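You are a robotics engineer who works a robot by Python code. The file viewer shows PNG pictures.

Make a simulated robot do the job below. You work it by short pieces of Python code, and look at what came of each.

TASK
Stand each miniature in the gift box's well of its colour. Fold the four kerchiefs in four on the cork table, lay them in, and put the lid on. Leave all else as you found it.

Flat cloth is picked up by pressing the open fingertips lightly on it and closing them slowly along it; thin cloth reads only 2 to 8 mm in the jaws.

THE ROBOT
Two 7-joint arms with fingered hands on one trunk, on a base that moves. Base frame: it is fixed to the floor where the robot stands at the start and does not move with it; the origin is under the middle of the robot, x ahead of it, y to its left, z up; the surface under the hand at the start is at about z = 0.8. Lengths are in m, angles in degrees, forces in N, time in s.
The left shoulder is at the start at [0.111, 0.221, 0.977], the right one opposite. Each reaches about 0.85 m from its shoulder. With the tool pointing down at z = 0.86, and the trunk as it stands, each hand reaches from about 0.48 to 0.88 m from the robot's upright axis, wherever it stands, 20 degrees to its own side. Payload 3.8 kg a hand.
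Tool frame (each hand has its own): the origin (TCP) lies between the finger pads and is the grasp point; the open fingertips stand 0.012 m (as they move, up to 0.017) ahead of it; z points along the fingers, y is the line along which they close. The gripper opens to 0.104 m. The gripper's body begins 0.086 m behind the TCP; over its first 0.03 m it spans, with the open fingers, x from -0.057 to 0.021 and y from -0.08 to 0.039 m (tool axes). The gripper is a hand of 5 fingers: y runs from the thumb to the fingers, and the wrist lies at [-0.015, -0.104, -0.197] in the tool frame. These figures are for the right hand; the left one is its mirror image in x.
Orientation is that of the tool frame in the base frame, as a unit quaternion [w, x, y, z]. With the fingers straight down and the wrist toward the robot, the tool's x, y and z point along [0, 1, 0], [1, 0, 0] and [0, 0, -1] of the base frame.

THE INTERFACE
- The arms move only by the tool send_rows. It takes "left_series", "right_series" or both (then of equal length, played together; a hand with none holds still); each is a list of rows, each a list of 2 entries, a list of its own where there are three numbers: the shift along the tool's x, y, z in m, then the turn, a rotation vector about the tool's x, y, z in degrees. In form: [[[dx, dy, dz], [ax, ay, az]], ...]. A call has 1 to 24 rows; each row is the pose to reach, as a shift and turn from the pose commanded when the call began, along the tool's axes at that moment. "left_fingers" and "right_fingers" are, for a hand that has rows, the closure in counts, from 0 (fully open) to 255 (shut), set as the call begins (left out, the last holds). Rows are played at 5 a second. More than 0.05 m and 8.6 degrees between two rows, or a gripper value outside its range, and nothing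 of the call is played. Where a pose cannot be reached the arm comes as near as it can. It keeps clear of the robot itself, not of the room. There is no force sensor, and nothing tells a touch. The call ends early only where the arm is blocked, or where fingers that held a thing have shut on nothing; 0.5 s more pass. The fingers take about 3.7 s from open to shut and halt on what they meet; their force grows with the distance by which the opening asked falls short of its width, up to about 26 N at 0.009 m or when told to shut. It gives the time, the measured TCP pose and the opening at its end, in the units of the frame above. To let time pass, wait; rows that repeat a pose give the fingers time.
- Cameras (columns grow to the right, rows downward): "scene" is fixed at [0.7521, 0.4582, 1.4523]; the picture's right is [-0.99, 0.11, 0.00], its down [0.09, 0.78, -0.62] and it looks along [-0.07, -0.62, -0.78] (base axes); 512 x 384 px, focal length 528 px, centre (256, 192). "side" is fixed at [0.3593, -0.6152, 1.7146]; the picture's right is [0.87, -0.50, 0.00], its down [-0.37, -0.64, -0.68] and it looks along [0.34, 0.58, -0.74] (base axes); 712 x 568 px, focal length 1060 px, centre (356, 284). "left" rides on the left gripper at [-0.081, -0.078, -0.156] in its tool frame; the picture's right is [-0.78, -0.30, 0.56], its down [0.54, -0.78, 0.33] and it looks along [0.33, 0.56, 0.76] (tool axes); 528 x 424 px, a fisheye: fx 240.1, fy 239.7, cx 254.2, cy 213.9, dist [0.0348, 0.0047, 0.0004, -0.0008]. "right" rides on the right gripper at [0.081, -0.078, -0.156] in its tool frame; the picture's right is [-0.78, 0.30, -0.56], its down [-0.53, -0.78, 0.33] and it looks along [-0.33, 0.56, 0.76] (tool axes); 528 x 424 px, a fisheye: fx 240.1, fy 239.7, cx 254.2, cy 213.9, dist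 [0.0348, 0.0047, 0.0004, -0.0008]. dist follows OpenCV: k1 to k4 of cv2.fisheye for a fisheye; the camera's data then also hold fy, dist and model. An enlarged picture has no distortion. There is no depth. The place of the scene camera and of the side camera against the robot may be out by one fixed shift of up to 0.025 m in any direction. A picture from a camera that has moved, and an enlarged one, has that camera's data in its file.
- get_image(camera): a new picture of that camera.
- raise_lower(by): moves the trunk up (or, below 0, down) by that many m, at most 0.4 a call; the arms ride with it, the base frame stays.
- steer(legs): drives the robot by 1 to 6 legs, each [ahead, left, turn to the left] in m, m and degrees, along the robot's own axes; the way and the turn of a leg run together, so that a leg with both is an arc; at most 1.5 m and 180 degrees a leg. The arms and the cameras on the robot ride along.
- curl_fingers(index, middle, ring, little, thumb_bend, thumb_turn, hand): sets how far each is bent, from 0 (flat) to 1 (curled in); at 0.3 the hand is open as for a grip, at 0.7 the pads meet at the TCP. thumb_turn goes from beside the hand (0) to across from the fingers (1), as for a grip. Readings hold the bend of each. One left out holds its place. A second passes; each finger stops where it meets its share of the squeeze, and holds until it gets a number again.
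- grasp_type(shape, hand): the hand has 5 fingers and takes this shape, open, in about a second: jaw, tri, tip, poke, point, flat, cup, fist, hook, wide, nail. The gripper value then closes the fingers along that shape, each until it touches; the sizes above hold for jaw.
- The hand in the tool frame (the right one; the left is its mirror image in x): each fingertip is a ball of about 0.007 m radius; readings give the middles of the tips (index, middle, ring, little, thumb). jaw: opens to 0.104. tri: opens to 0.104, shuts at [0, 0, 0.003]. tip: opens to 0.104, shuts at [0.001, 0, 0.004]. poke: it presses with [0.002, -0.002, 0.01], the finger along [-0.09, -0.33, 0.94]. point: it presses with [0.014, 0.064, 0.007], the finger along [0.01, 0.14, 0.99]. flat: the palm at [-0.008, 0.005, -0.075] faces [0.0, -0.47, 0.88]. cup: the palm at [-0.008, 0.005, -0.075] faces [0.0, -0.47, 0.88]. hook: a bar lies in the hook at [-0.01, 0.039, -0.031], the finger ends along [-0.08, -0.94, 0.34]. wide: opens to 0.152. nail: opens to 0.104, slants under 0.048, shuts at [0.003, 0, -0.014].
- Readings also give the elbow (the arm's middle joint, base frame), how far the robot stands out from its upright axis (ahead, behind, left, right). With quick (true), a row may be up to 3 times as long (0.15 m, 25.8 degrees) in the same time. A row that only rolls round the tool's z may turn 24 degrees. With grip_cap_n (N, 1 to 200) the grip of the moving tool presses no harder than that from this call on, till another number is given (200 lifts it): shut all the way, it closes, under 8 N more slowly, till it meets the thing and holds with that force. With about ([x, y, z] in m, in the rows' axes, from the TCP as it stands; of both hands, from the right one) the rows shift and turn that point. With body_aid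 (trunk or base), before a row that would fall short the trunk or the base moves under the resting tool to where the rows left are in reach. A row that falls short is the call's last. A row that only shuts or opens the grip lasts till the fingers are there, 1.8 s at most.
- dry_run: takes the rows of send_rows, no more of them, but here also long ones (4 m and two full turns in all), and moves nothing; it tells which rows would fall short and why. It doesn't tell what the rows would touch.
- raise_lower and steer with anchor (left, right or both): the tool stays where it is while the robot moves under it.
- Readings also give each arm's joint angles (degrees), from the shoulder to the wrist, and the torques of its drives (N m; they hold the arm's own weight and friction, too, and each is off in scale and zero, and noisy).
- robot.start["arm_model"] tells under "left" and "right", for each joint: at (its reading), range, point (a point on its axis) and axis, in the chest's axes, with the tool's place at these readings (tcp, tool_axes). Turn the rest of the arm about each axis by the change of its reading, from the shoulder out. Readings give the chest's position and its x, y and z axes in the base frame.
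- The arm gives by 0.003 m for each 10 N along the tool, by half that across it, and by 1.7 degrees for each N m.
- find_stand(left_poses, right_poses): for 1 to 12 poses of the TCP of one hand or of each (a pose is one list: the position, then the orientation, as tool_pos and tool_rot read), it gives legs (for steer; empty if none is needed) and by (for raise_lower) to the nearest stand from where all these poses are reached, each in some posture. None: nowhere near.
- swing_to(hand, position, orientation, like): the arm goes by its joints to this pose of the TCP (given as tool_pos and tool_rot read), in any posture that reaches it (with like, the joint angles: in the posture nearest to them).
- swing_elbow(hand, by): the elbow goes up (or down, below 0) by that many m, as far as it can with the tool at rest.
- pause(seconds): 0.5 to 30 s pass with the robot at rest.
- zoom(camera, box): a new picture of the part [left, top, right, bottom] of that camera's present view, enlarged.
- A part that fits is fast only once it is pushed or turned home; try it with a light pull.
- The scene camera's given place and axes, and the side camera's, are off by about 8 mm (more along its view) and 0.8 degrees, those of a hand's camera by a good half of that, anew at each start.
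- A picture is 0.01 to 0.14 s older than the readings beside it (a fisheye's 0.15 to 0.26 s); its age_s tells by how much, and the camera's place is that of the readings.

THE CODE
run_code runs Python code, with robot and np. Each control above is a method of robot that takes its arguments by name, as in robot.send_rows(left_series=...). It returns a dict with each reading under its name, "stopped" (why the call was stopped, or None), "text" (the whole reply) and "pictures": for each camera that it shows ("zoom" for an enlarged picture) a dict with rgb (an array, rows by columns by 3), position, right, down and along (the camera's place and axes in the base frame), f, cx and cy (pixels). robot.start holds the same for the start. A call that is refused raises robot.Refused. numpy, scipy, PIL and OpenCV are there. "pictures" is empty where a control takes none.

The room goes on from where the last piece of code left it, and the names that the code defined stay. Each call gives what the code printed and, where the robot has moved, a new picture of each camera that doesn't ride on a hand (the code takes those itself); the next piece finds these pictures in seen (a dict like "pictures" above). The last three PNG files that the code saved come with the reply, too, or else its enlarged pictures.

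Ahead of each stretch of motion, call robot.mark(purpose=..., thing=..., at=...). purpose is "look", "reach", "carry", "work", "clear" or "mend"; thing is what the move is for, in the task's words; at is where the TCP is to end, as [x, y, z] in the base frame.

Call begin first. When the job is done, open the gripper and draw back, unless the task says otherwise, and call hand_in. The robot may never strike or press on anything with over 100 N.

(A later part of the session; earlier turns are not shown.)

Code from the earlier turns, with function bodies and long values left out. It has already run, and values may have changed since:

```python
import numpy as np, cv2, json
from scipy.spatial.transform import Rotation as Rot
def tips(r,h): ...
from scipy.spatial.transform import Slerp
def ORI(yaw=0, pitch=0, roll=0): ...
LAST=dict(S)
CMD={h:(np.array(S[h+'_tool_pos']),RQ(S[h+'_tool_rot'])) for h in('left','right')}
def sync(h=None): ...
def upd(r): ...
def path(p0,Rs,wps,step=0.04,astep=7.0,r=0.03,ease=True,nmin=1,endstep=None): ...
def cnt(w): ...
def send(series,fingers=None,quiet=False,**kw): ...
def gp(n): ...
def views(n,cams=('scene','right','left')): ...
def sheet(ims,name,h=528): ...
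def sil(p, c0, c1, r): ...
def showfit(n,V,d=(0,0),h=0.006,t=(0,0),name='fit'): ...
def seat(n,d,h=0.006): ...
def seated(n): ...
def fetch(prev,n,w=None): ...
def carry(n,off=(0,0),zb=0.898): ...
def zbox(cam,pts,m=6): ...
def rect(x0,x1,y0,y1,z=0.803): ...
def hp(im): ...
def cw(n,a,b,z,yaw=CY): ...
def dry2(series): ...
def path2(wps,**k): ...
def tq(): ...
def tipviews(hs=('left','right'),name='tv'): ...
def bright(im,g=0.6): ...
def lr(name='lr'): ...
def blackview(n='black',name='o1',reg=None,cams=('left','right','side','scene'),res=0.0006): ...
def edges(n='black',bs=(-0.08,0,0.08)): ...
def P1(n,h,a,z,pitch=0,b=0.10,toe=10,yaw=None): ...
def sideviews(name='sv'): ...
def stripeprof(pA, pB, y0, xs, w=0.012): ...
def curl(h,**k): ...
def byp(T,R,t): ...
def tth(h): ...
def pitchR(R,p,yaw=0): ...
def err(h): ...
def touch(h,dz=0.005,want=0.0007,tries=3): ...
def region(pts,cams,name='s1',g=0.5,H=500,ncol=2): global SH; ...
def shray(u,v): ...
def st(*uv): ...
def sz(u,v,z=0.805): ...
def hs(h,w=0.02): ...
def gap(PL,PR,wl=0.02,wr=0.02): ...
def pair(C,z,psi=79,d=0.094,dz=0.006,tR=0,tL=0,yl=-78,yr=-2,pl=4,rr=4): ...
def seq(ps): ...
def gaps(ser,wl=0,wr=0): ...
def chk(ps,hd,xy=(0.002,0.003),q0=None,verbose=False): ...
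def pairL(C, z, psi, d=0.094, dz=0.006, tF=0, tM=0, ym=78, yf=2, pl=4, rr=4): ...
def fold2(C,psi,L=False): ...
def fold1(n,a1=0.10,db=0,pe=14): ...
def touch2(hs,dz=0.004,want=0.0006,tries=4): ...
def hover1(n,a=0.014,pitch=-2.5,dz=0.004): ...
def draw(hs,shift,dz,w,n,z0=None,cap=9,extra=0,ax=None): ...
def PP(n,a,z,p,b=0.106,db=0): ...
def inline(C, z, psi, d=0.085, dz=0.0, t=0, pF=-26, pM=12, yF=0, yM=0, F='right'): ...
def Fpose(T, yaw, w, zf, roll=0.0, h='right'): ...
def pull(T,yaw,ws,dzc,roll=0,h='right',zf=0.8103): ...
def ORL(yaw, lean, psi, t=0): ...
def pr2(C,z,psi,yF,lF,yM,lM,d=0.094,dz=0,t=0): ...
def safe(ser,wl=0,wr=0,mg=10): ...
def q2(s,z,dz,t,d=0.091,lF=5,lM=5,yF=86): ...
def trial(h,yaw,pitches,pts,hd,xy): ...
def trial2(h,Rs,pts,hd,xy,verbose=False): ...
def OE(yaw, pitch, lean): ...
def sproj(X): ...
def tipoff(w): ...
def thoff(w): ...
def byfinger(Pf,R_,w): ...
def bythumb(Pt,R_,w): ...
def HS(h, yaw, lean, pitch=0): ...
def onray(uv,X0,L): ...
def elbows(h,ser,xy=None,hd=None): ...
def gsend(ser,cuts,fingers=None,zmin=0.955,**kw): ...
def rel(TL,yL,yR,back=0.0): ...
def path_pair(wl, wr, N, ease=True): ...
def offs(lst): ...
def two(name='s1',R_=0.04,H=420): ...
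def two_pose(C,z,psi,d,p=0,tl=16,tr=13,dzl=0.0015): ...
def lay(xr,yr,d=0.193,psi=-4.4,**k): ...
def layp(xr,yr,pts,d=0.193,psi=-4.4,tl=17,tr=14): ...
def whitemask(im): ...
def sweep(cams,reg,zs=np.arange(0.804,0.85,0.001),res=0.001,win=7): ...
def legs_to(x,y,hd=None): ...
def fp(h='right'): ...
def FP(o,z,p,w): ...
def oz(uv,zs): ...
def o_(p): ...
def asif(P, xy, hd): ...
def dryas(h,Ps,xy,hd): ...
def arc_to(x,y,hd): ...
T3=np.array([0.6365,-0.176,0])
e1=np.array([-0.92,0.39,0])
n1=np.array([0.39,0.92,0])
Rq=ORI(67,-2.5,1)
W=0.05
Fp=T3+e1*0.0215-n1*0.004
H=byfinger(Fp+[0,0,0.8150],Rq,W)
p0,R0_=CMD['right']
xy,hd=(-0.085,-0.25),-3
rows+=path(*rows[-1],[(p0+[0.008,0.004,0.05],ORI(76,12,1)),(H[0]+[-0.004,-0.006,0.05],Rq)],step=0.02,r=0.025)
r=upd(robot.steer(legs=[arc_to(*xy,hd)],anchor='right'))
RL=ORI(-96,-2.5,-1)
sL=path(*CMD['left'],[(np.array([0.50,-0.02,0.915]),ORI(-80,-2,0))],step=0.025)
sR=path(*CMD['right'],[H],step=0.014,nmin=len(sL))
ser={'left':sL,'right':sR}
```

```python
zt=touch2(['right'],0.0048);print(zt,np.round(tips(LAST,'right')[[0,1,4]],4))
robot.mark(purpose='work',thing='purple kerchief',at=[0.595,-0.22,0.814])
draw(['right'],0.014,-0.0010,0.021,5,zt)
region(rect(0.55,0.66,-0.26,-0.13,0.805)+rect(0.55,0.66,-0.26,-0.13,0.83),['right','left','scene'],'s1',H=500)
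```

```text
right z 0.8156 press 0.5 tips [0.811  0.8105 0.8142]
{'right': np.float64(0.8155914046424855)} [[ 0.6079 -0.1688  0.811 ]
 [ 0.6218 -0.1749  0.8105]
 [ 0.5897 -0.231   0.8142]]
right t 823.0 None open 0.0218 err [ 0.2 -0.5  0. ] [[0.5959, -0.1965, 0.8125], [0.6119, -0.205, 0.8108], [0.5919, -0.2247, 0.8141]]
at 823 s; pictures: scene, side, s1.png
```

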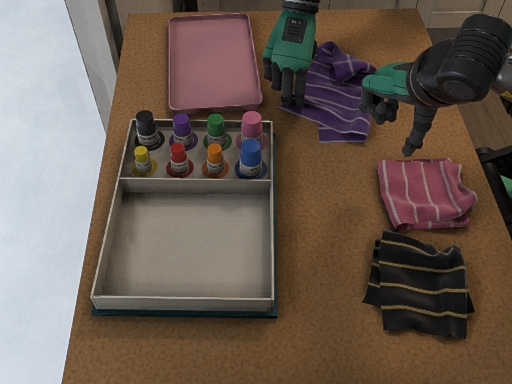

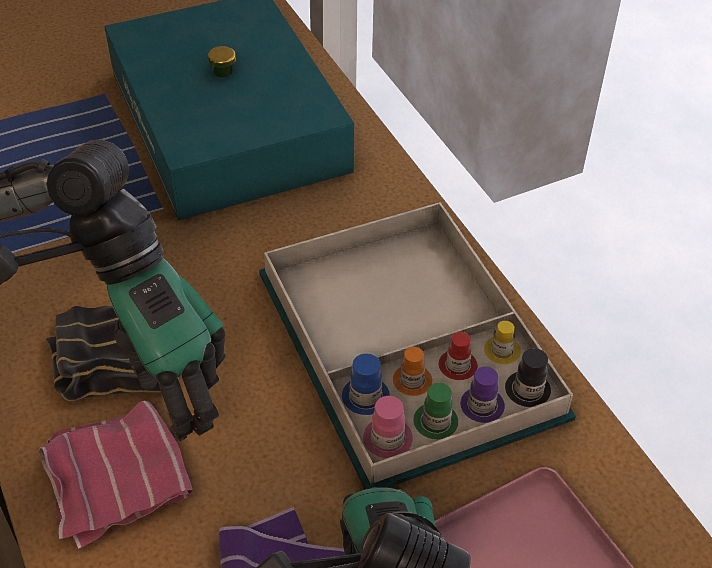

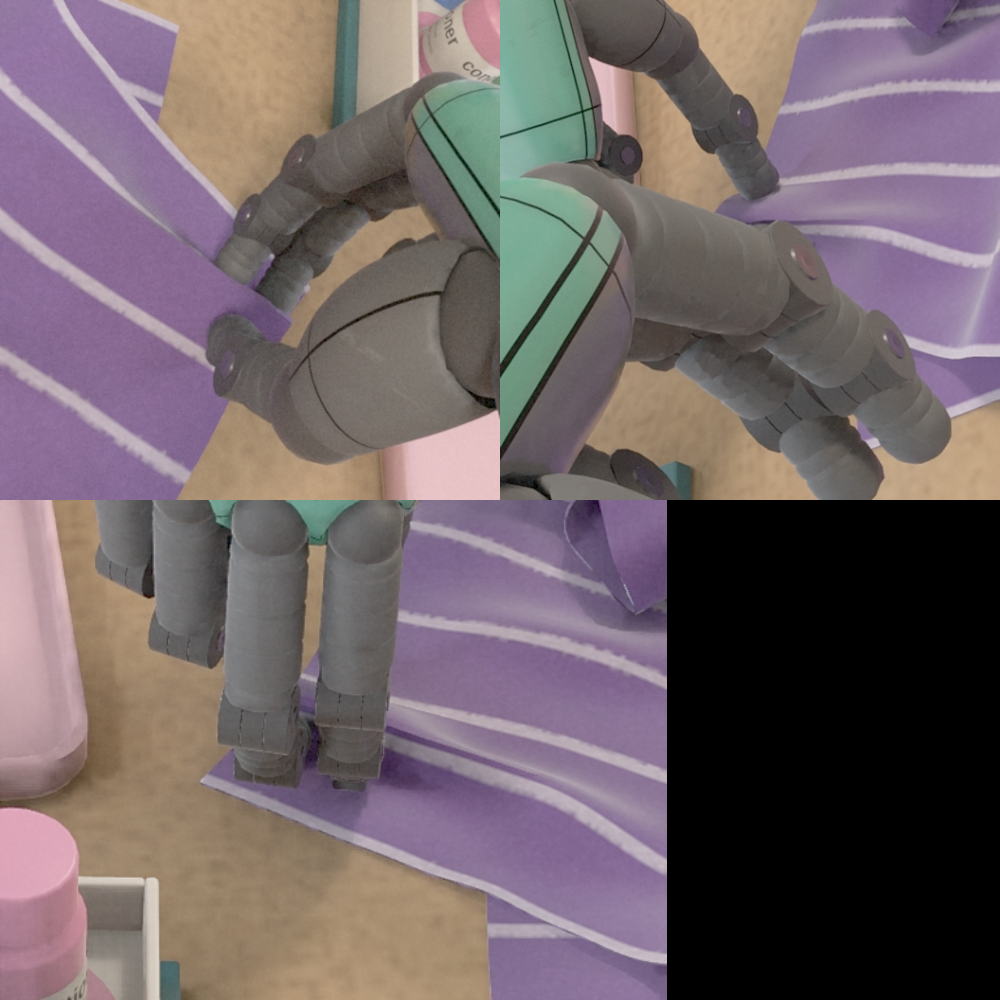

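```python
draw(['right'],0.0065,-0.0006,0,3,extra=2)
p0=CMD['right'][0].copy();Rq=CMD['right'][1]
r=send({'right':[(p0+[-x,-x*0.3,z],Rq) for x,z in ((0,0.003),(0.001,0.011),(0.003,0.022),(0.007,0.034),(0.009,0.04))]},{'right':255},quiet=True,grip_cap_n=14)
print(r['stopped'],LAST['right_opening'],np.round(err('right')*1000,1),np.round(tips(LAST,'right')[[0,1,4]],4).tolist())
region(rect(0.52,0.66,-0.28,-0.11,0.805)+rect(0.55,0.66,-0.26,-0.13,0.86),['right','left','scene'],'s1',H=500)
```

```text
right t 824.8 None open 0.0 err [0.  0.7 1.5] [[0.5871, -0.2122, 0.8122], [0.6055, -0.2183, 0.8096], [0.5914, -0.2265, 0.8116]]
None 0.0 [ 0.1 -0.4  0. ] [[0.5774, -0.219, 0.8508], [0.5932, -0.2208, 0.8496], [0.582, -0.2282, 0.8502]]
at 826 s; pictures: scene, side, s1.png
```

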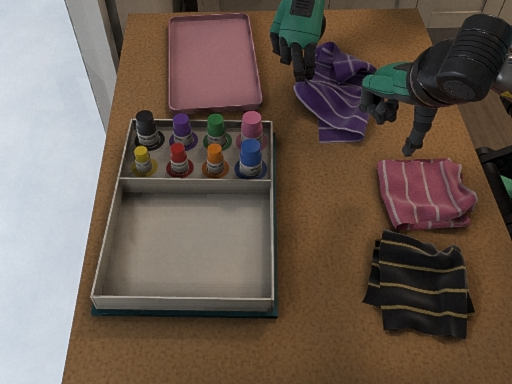

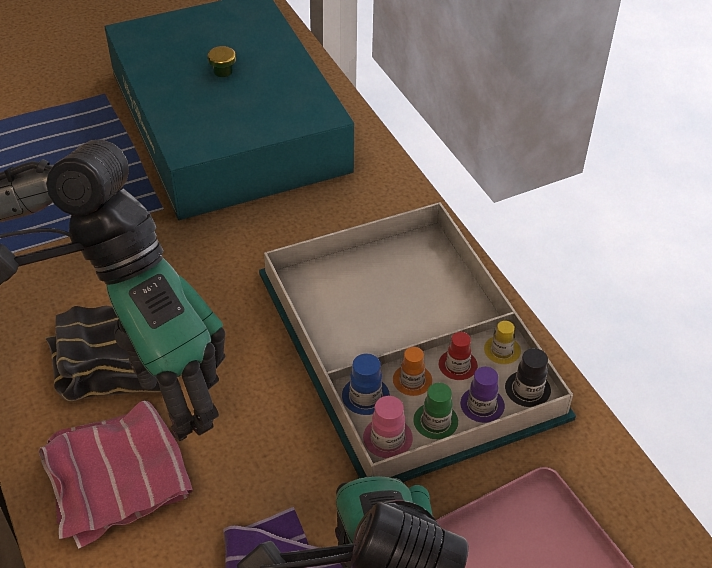

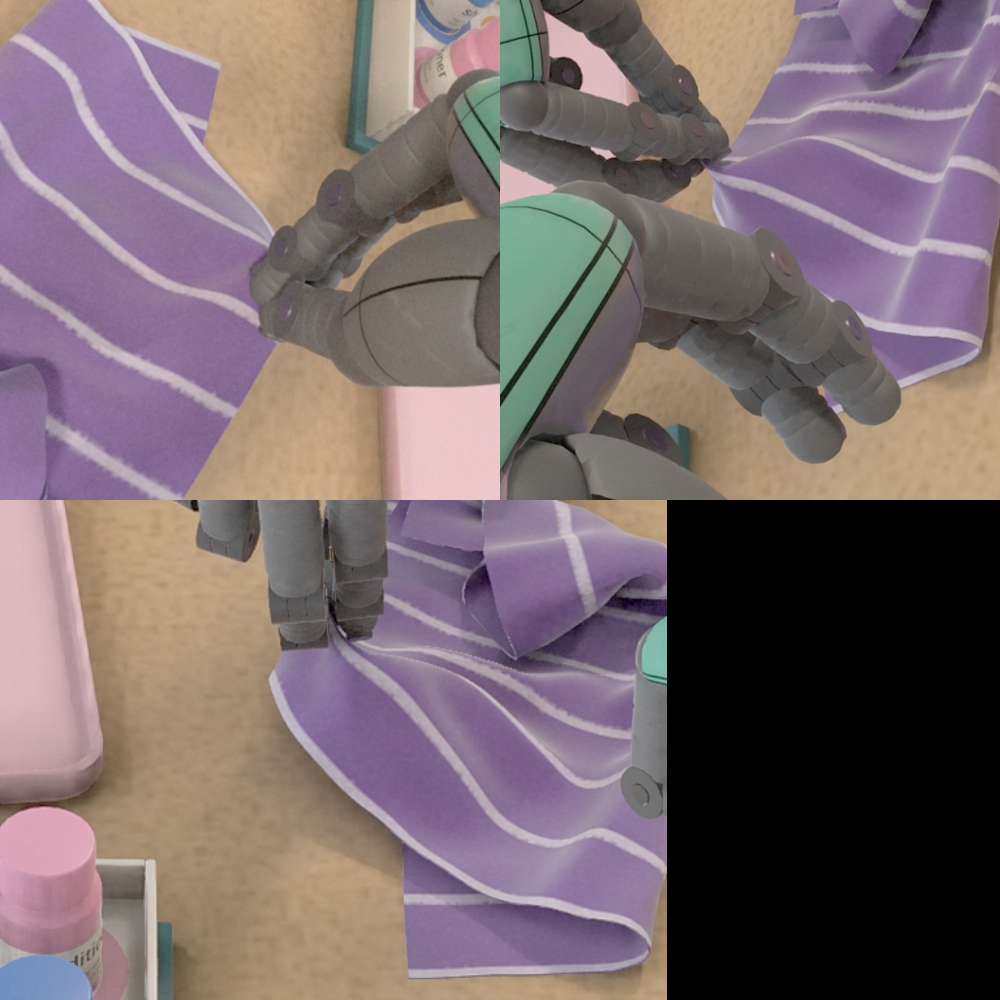

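```python
wr=[(np.array([0.54,-0.225,0.905]),ORI(60,0,0)),(np.array([0.45,-0.225,0.93]),ORI(45,0,0))]
wl=[(np.array([0.535,-0.04,0.905]),ORI(-90,-2,0)),(np.array([0.56,-0.085,0.885]),RL)]
ser=path_pair(wl,wr,9)
print(elbows('right',ser['right'][::3]),elbows('left',ser['left'][::3]))
if safe(ser,0.05,0.0):
    robot.mark(purpose='work',thing='purple kerchief',at=[0.45,-0.225,0.93])
    send(ser,quiet=True);print(LAST['stopped'])
region(rect(0.42,0.62,-0.33,-0.09,0.805)+rect(0.42,0.55,-0.26,-0.13,0.92),['right','left','scene','side'],'s1',H=500)
```

```text
[(np.float64(1.022), -65, 0), (np.float64(1.046), -62, 0), (np.float64(1.075), -60, 0)] [(np.float64(1.012), -86, 0), (np.float64(1.013), -90, 0), (np.float64(1.013), -91, 0)]
gap 57 ['every row is in reach']
None
at 829 s; pictures: scene, side, s1.png
```

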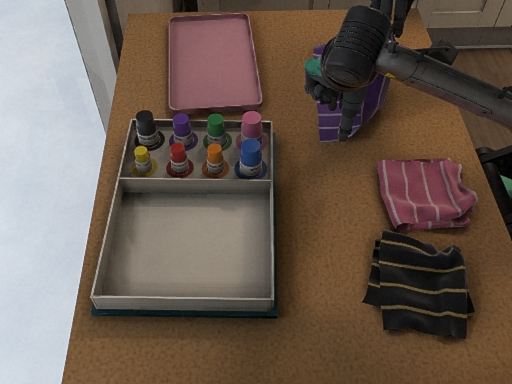

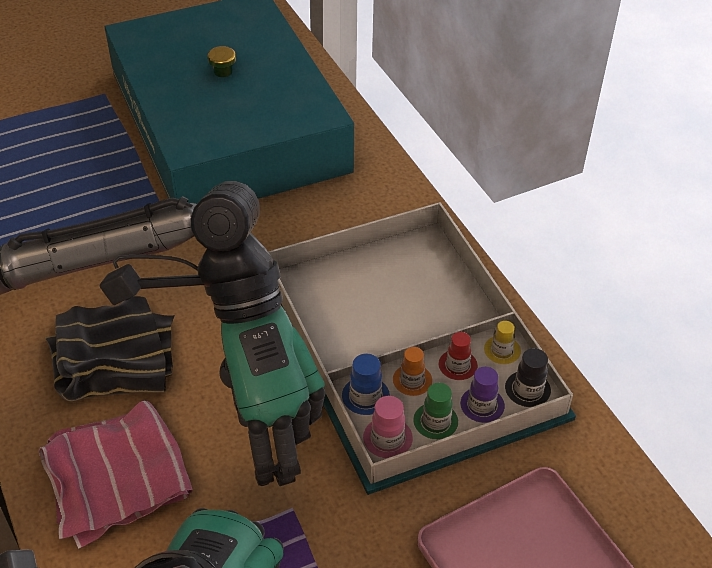

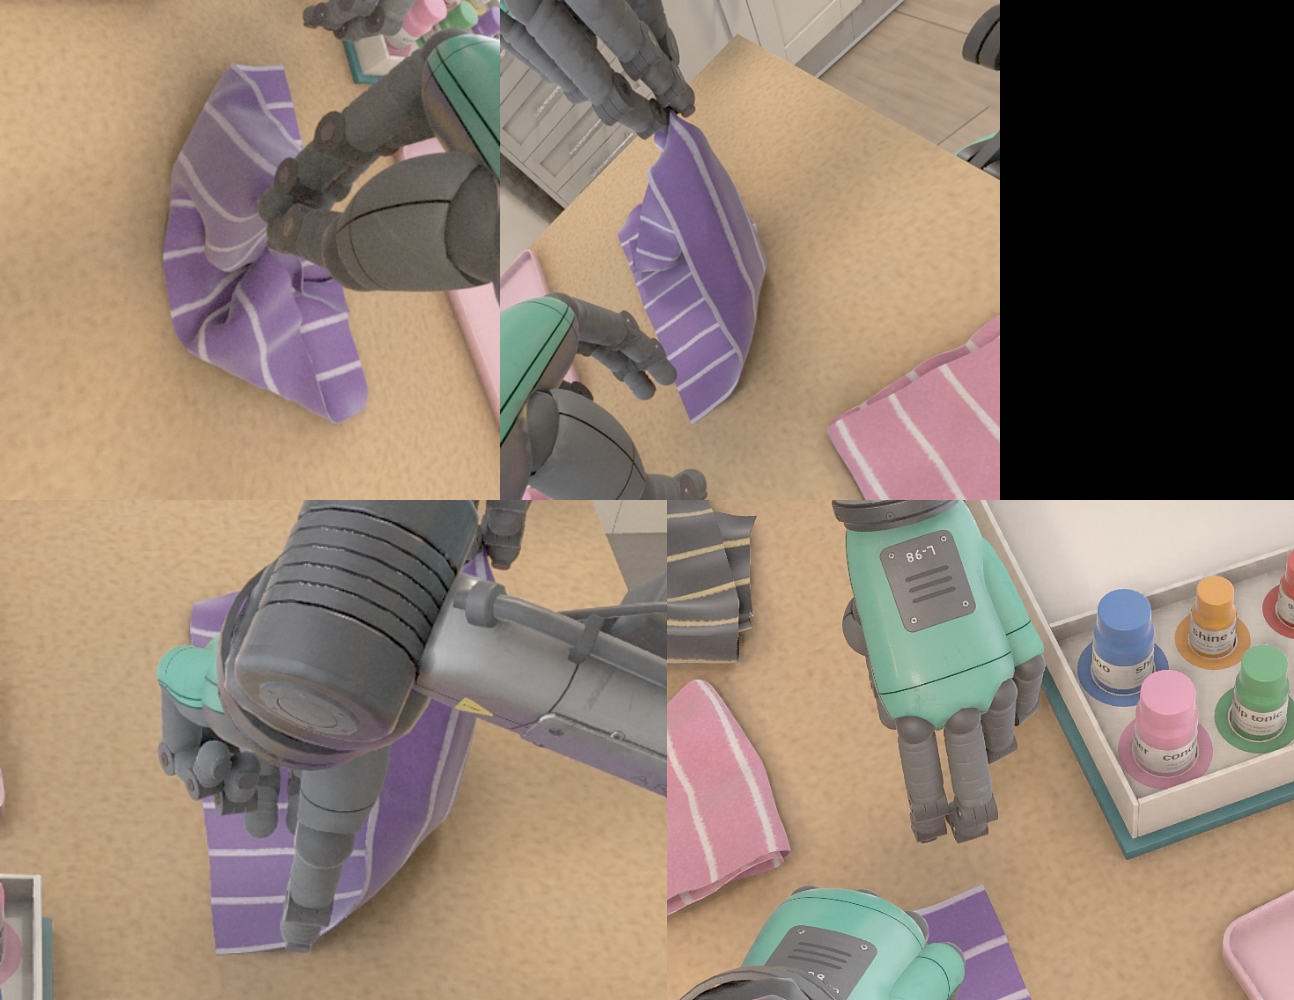

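```python
print(st((284,66),(693,422),(216,953),(984,885)),sz(205,780))
RL=ORI(-96,-2.5,-1)
HL=bythumb([0.5595,-0.1165,0.8215],RL,0.05);print(HL[0],HL[0]+RL.apply(tipoff(0.05)))
ser={'left':path(*CMD['left'],[(HL[0]+[0,0.01,0.025],RL),HL],step=0.016,r=0.02)}
if safe(ser,0.05,0.0):
    robot.mark(purpose='reach',thing='purple kerchief',at=HL[0].round(3).tolist())
    send(ser);print(np.round(tips(LAST,'left')[[0,1,4]],4))
region(rect(0.51,0.60,-0.21,-0.09,0.805)+rect(0.51,0.60,-0.21,-0.09,0.83),['right','left','scene','side'],'s1',H=500)
```

```text
(array([ 0.5763, -0.1133,  0.8053]), [np.float64(1.1), np.float64(2.7), np.float64(1.9), np.float64(0.6)]) [ 0.5619 -0.2226  0.805 ]
[ 0.5561 -0.1494  0.8226] [ 0.5527 -0.181   0.8172]
gap 55 ['every row is in reach']
t=831.0 stopped=None
 left: pos [0.5561, -0.1493, 0.8223] err_mm [ 0.   0.1 -0.3] rot_err [-0.1 -0.1 -0.1] open 0.0491 q [110.4, 36.2, -81.4, 67.3, 117.3, -81.7, -62.0] left joints allow a turn about the tool's z of: [40.0, -100.0]
[[ 0.5451 -0.1807  0.8171]
 [ 0.5618 -0.182   0.8167]
 [ 0.5597 -0.1164  0.82  ]]
at 831 s; pictures: scene, side, s1.png
```

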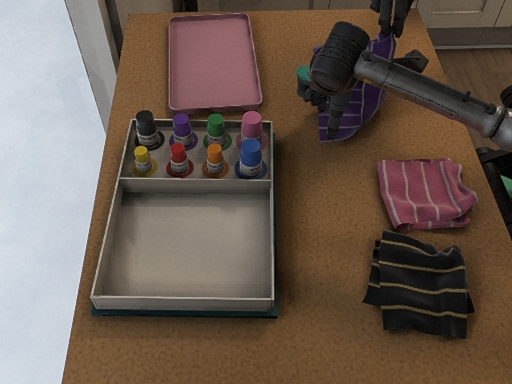

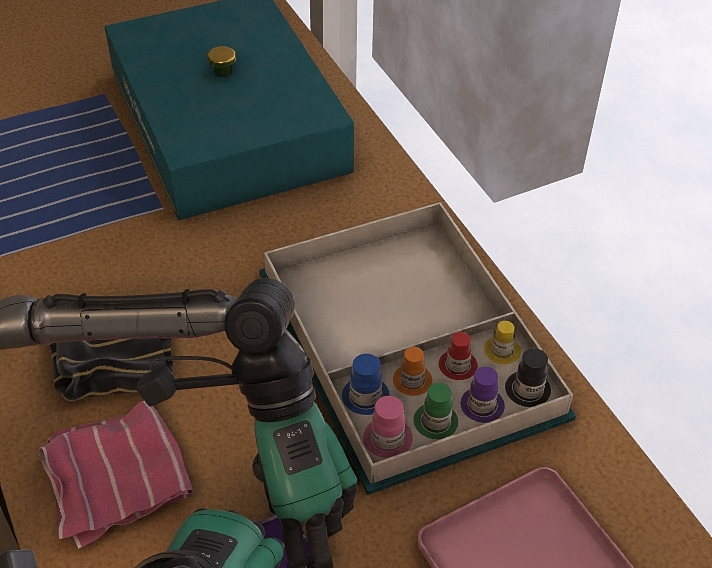

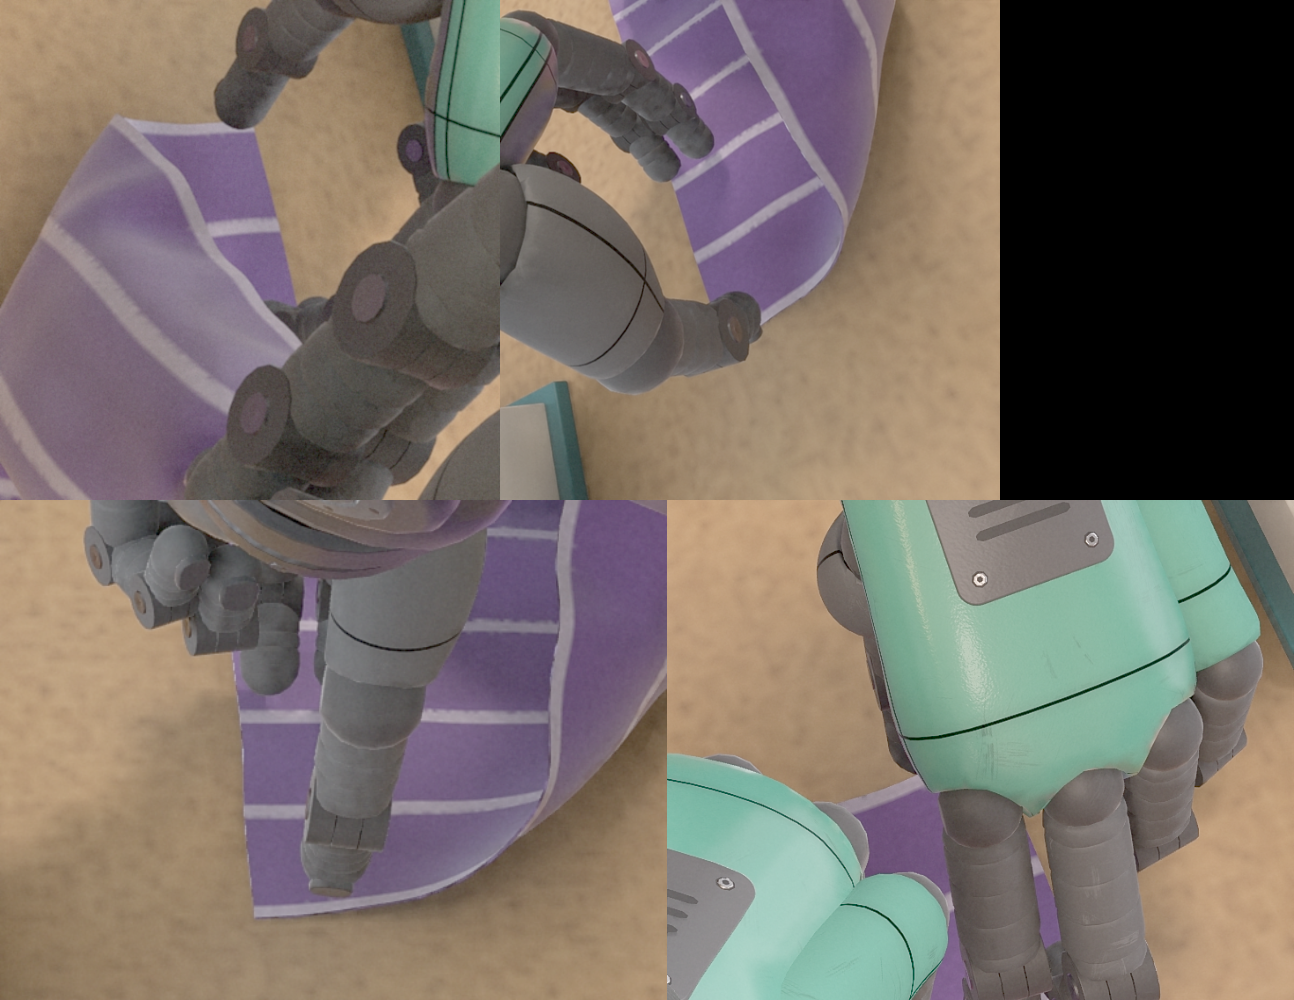

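```python
p0=CMD['left'][0].copy()
send({'left':[(p0+[-0.0015,-0.004,-0.002],RL)]},quiet=True)
zt=touch2(['left'],0.0030);print(zt,np.round(tips(LAST,'left')[[0,1,4]],4))
robot.mark(purpose='work',thing='purple kerchief',at=[0.557,-0.132,0.816])
draw(['left'],0.0145,-0.0016,0.021,5,zt)
region(rect(0.51,0.60,-0.21,-0.09,0.805)+rect(0.51,0.60,-0.21,-0.09,0.83),['right','left','scene'],'s1',H=500)
```

```text
left z 0.8176 press 0.2 tips [0.8127 0.8123 0.8156]
left z 0.8166 press -0.1 tips [0.8114 0.811  0.8143]
left z 0.8156 press 0.8 tips [0.8113 0.8109 0.8142]
{'left': np.float64(0.8157578003711907)} [[ 0.5439 -0.1846  0.8113]
 [ 0.5606 -0.1859  0.8109]
 [ 0.5585 -0.1203  0.8142]]
left t 835.2 None open 0.0242 err [-0.  -0.7  1.1] [[0.5448, -0.1558, 0.8107], [0.5624, -0.1576, 0.811], [0.5587, -0.1223, 0.8139]]
at 835 s; pictures: scene, side, s1.png
```

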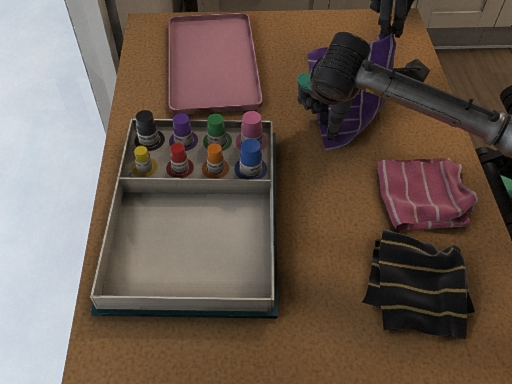

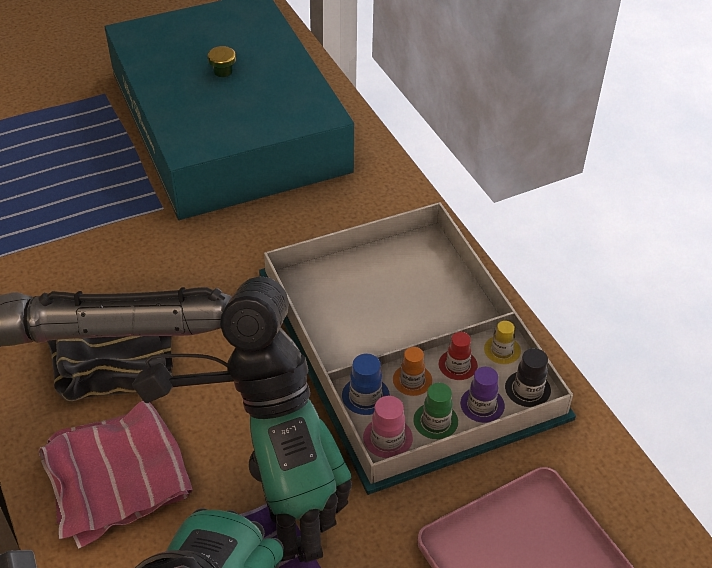

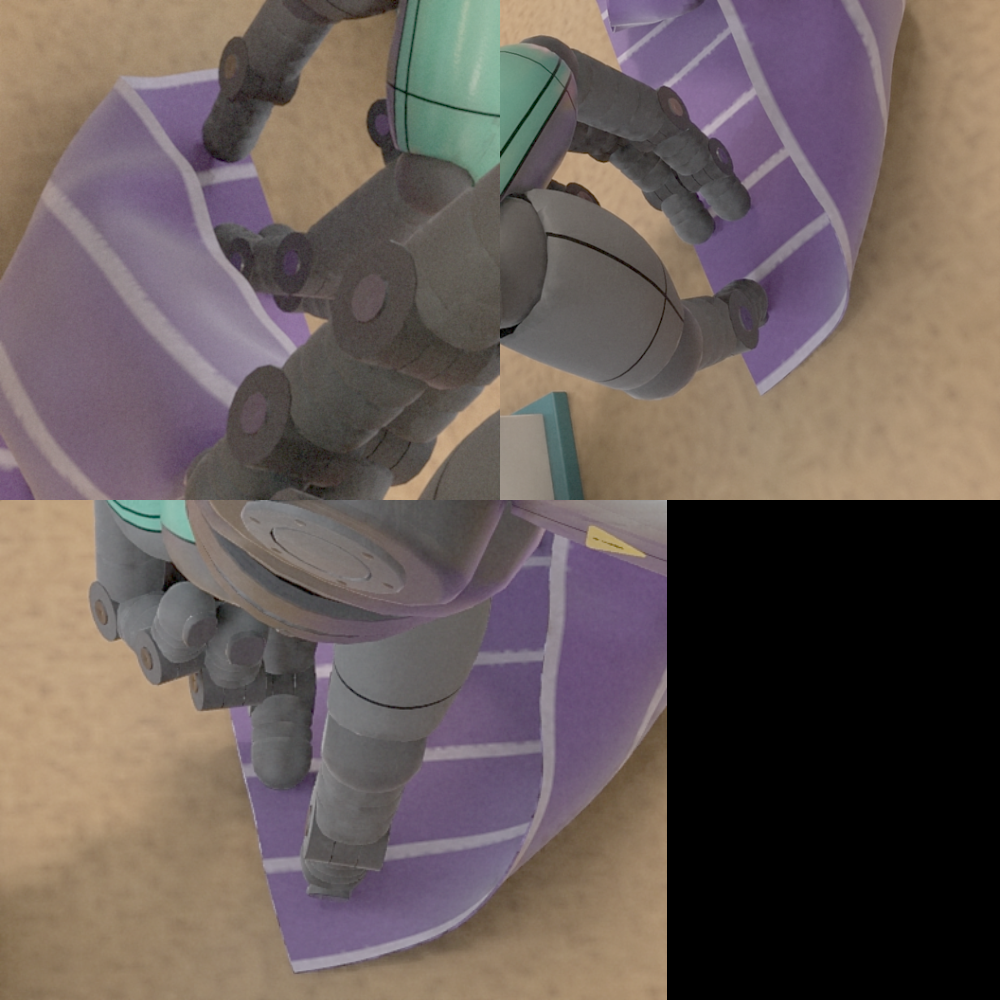

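```python
print(sz(295,972),sz(245,768),sz(400,955),st((295,972),(760,393)))
RL=ORI(-90,-0.3,-1)
HL=bythumb([0.5505,-0.1025,0.8170],RL,0.05);print(HL[0],HL[0]+RL.apply(tipoff(0.05)))
p0,R0_=CMD['left'];sl_=Slerp([0,1],Rot.concatenate([R0_,RL]))
rows=[(p0+[0,0,0.004],R0_)]+[(p0+(HL[0]-p0)*k/5+[0,0,0.005*(1-k/5)+0.001],sl_(k/5)) for k in range(1,6)]+[HL]
if safe({'left':rows},0.05,0.0):
    robot.mark(purpose='mend',thing='purple kerchief',at=HL[0].round(3).tolist())
    send({'left':rows[:1]},quiet=True);send({'left':rows[1:]},{'left':cnt(0.05)},quiet=True);print(np.round(tips(LAST,'left')[[0,1,4]],4))
    zt=touch2(['left'],0.003,want=0.0009);print(zt,np.round(tips(LAST,'left')[[0,1,4]],4))
region(rect(0.51,0.60,-0.19,-0.07,0.805)+rect(0.51,0.60,-0.19,-0.07,0.83),['right','left','scene'],'s1',H=500)
```

```text
[ 0.5715 -0.0932  0.805 ] [ 0.5709 -0.157   0.805 ] [ 0.5475 -0.0957  0.805 ] (array([ 0.5715, -0.0994,  0.801 ]), [np.float64(2.4), np.float64(2.4)])
[ 0.5505 -0.1355  0.8193] [ 0.5505 -0.1675  0.8152]
gap 67 ['every row is in reach']
[[ 0.5417 -0.1668  0.8152]
 [ 0.5585 -0.1676  0.8152]
 [ 0.5505 -0.1021  0.8163]]
left z 0.8163 press 0.4 tips [0.8126 0.8126 0.8137]
left z 0.8153 press 0.0 tips [0.8112 0.8112 0.8123]
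left z 0.8143 press 0.8 tips [0.811  0.811  0.8121]
{'left': np.float64(0.814326798167292)} [[ 0.5419 -0.1664  0.811 ]
 [ 0.5587 -0.1672  0.811 ]
 [ 0.5507 -0.1017  0.8121]]
at 839 s; pictures: scene, side, s1.png
```

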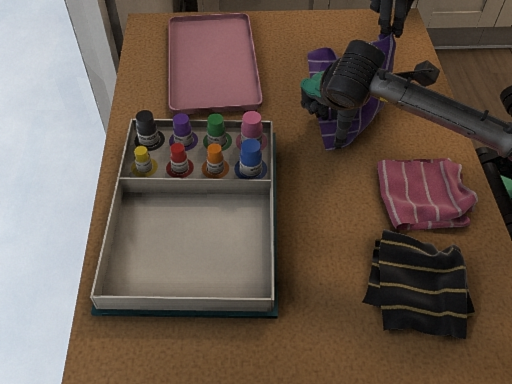

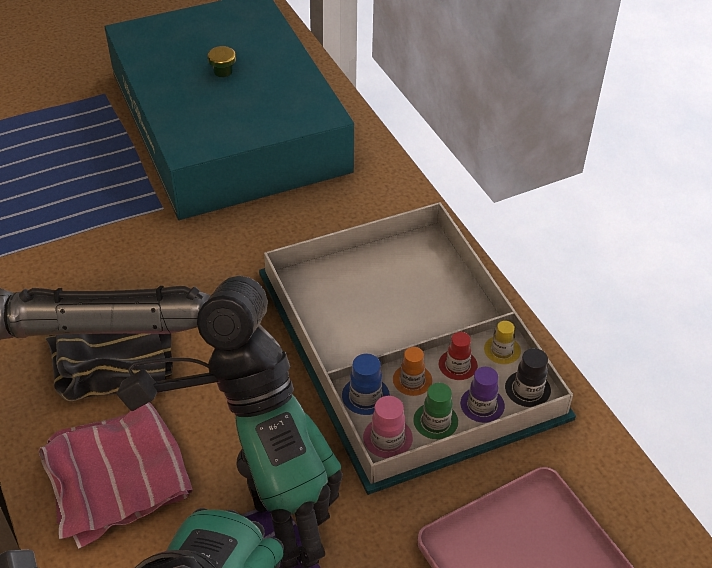

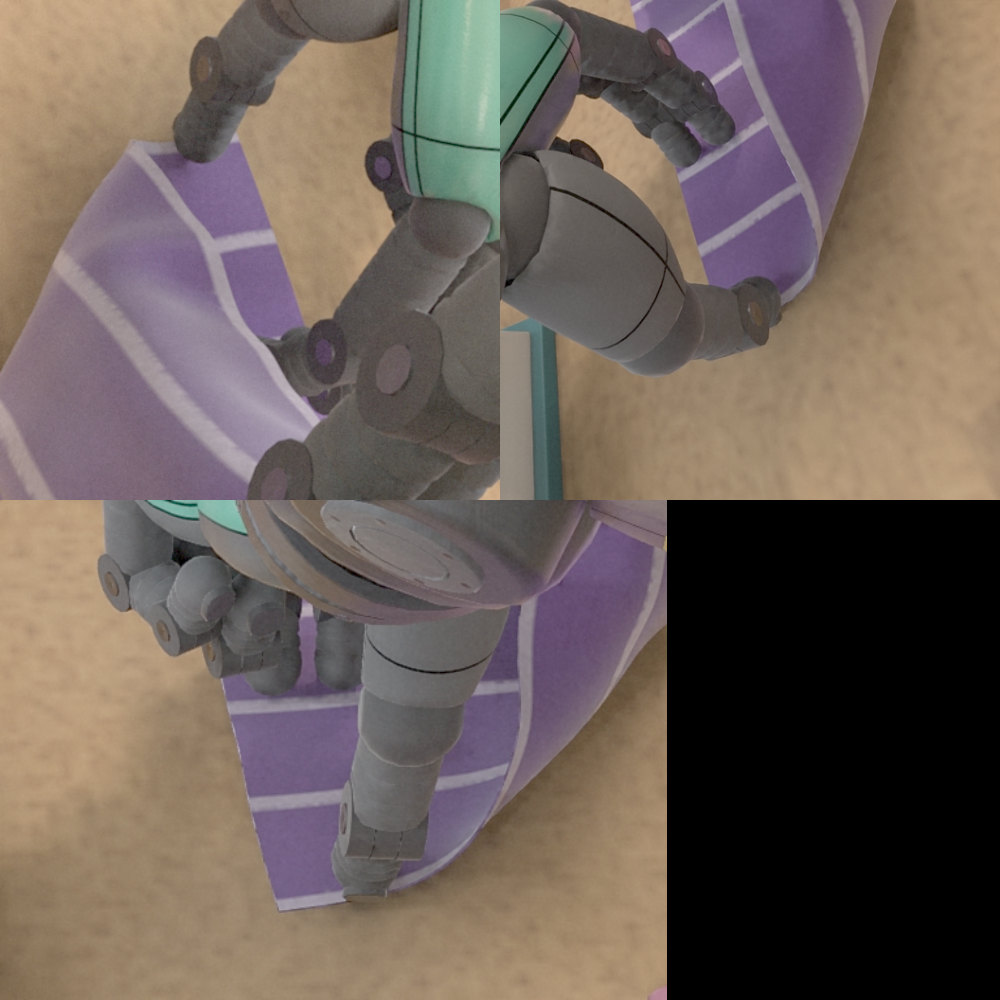

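```python
RL=ORI(-90,1.0,-1);p0=CMD['left'][0].copy();p0[2]=0.8136
send({'left':[(p0,RL)]},quiet=True);print(np.round(err('left')*1000,1),np.round(tips(LAST,'left')[[0,1,4]],4))
robot.mark(purpose='work',thing='purple kerchief',at=[0.551,-0.115,0.813])
draw(['left'],0.0138,-0.0011,0.021,5)
region(rect(0.51,0.60,-0.19,-0.07,0.805)+rect(0.51,0.60,-0.19,-0.07,0.83),['right','left','scene'],'s1',H=500)
```

```text
[0.1 0.4 1.3] [[ 0.5417 -0.1664  0.8116]
 [ 0.5594 -0.1669  0.8113]
 [ 0.5506 -0.1017  0.8112]]
left t 841.7 None open 0.0172 err [-0.  -0.9  1.5] [[0.5416, -0.1344, 0.8116], [0.5607, -0.1342, 0.8102], [0.549, -0.1121, 0.8124]]
at 842 s; pictures: scene, side, s1.png
```

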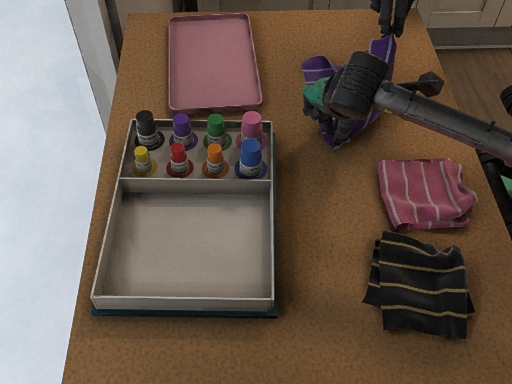

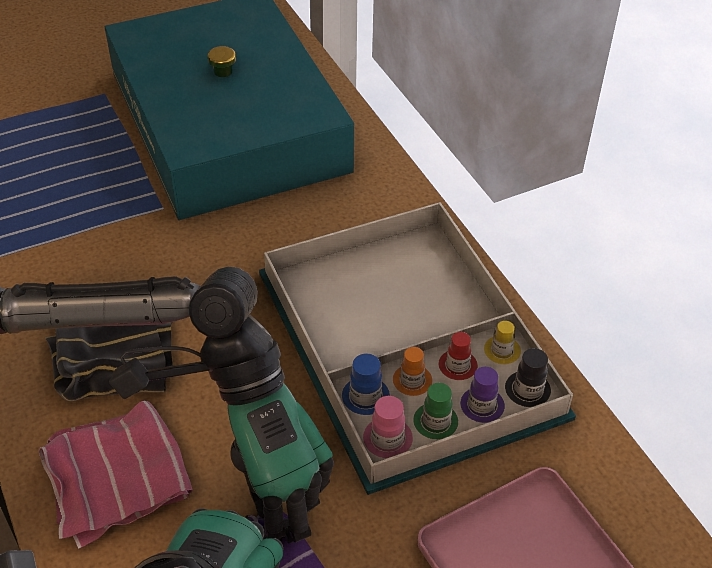

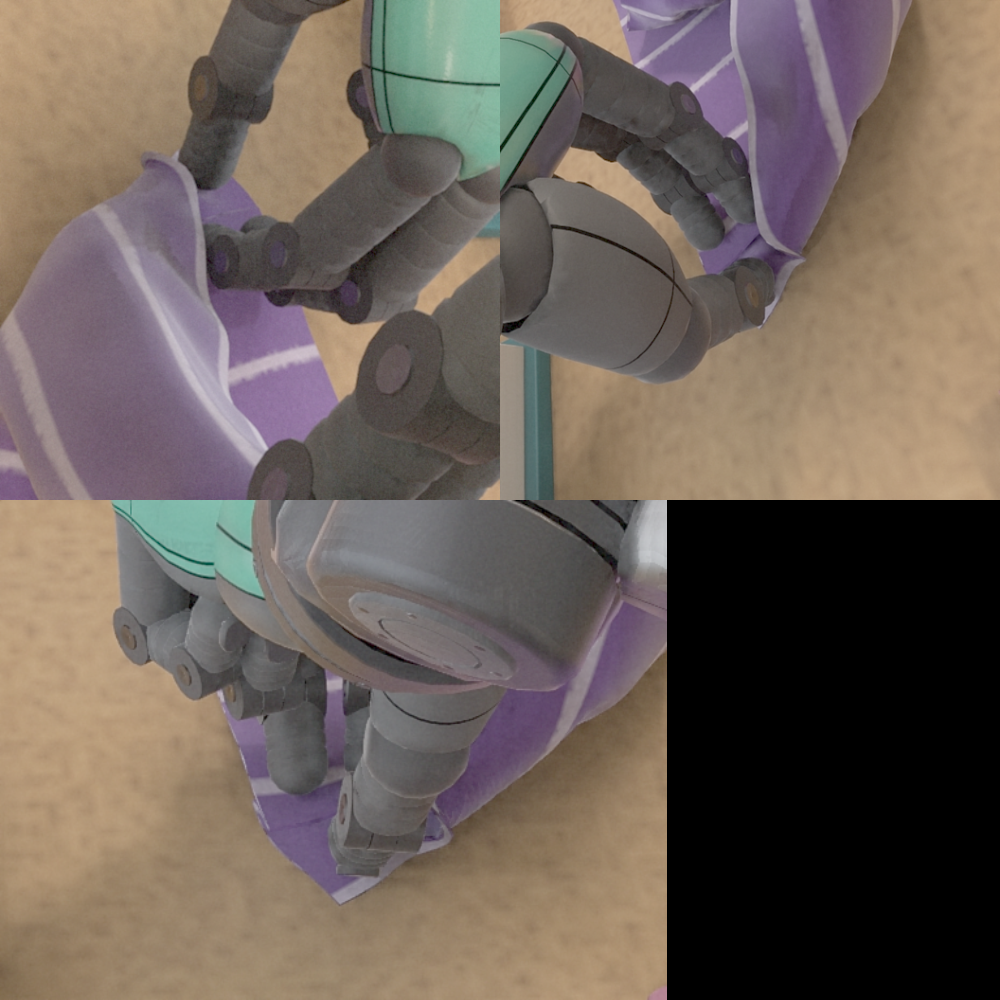

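```python
region(rect(0.525,0.58,-0.15,-0.095,0.805)+rect(0.525,0.58,-0.15,-0.095,0.82),['right','left','scene'],'s1',H=600,g=0.45)
```

```text
at 842 s; pictures: s1.png
```

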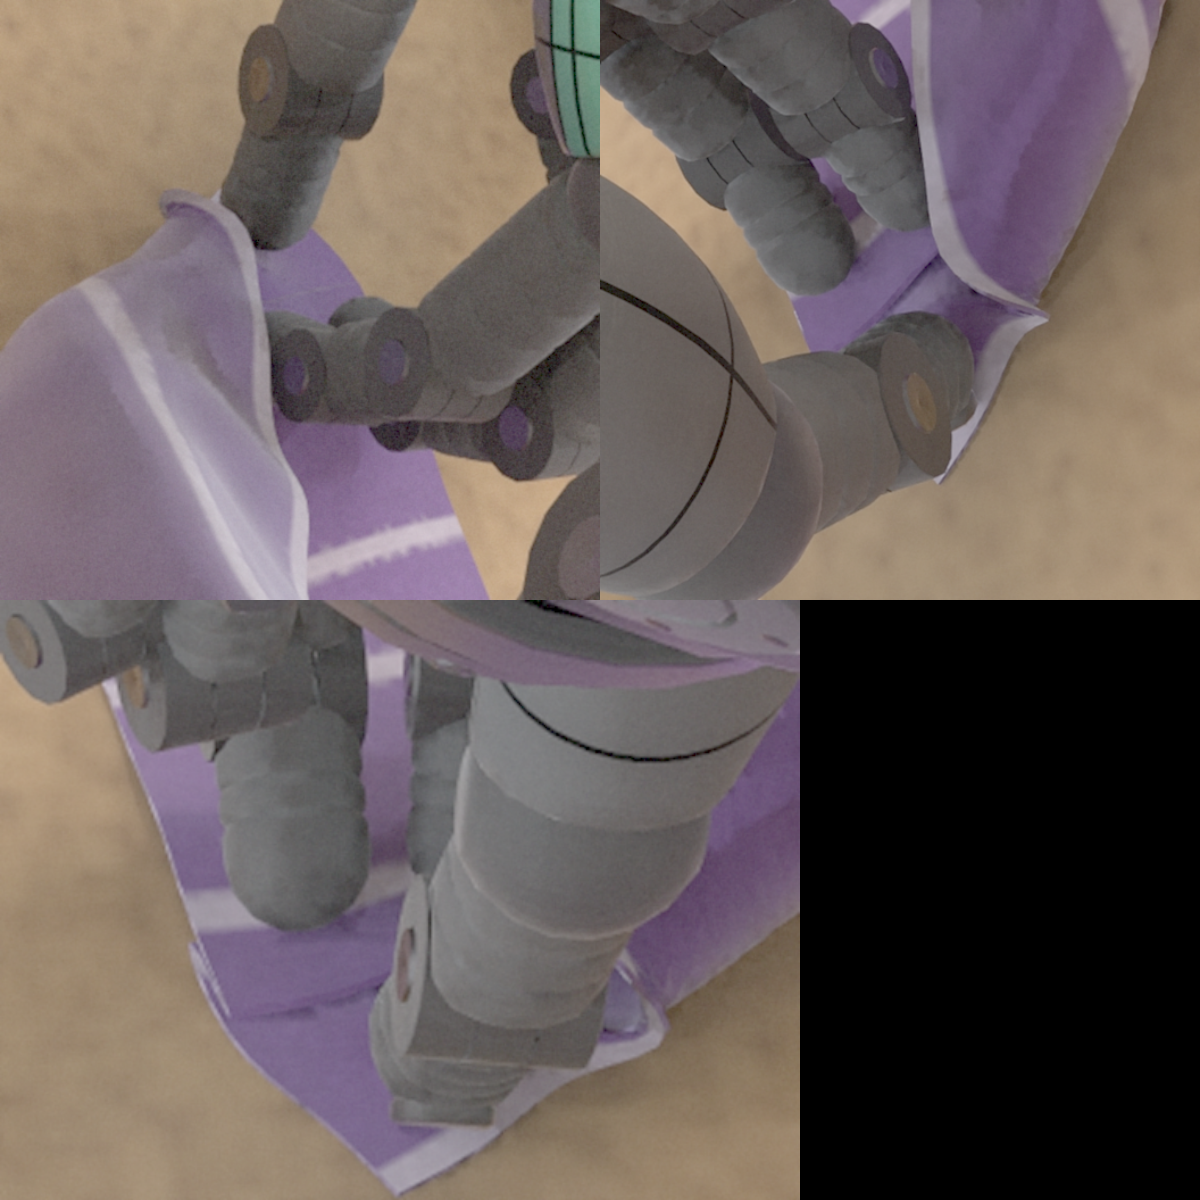

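```python
rows=path(*CMD['right'],[(np.array([0.405,-0.195,0.90]),ORI(55,0,0)),(np.array([0.372,-0.175,0.858]),ORI(65,0,0))],step=0.016)
print(elbows('right',rows))
if safe({'right':rows},0.02,0.0):
    robot.mark(purpose='work',thing='purple kerchief',at=[0.372,-0.175,0.858])
    send({'right':rows})
region(rect(0.35,0.60,-0.33,-0.09,0.805)+rect(0.35,0.6,-0.2,-0.1,0.86),['right','left','scene'],'s1',H=560)
region(rect(0.50,0.58,-0.16,-0.09,0.805)+rect(0.5,0.58,-0.16,-0.09,0.82),['right','left','scene'],'s2',H=500,g=0.45)
```

```text
[(np.float64(1.093), -59, 0), (np.float64(1.091), -58, 0), (np.float64(1.088), -57, 0), (np.float64(1.085), -56, 0), (np.float64(1.081), -55, 0), (np.float64(1.076), -54, 0), (np.float64(1.071), -52, 0), (np.float64(1.067), -51, 0), (np.float64(1.065), -51, 0)]
gap 80 ['every row is in reach']
t=844.7 stopped=None
 right: pos [0.3713, -0.1749, 0.8579] err_mm [-0.7  0.1 -0.1] rot_err [ 0.1 -0.1 -0.2] open 0.0 q [129.7, 27.4, -95.2, 113.6, 93.6, -51.6, 22.1] right joints allow a turn about the tool's z of: [170.0, -170.0]
at 845 s; pictures: scene, side, s1.png, s2.png
```

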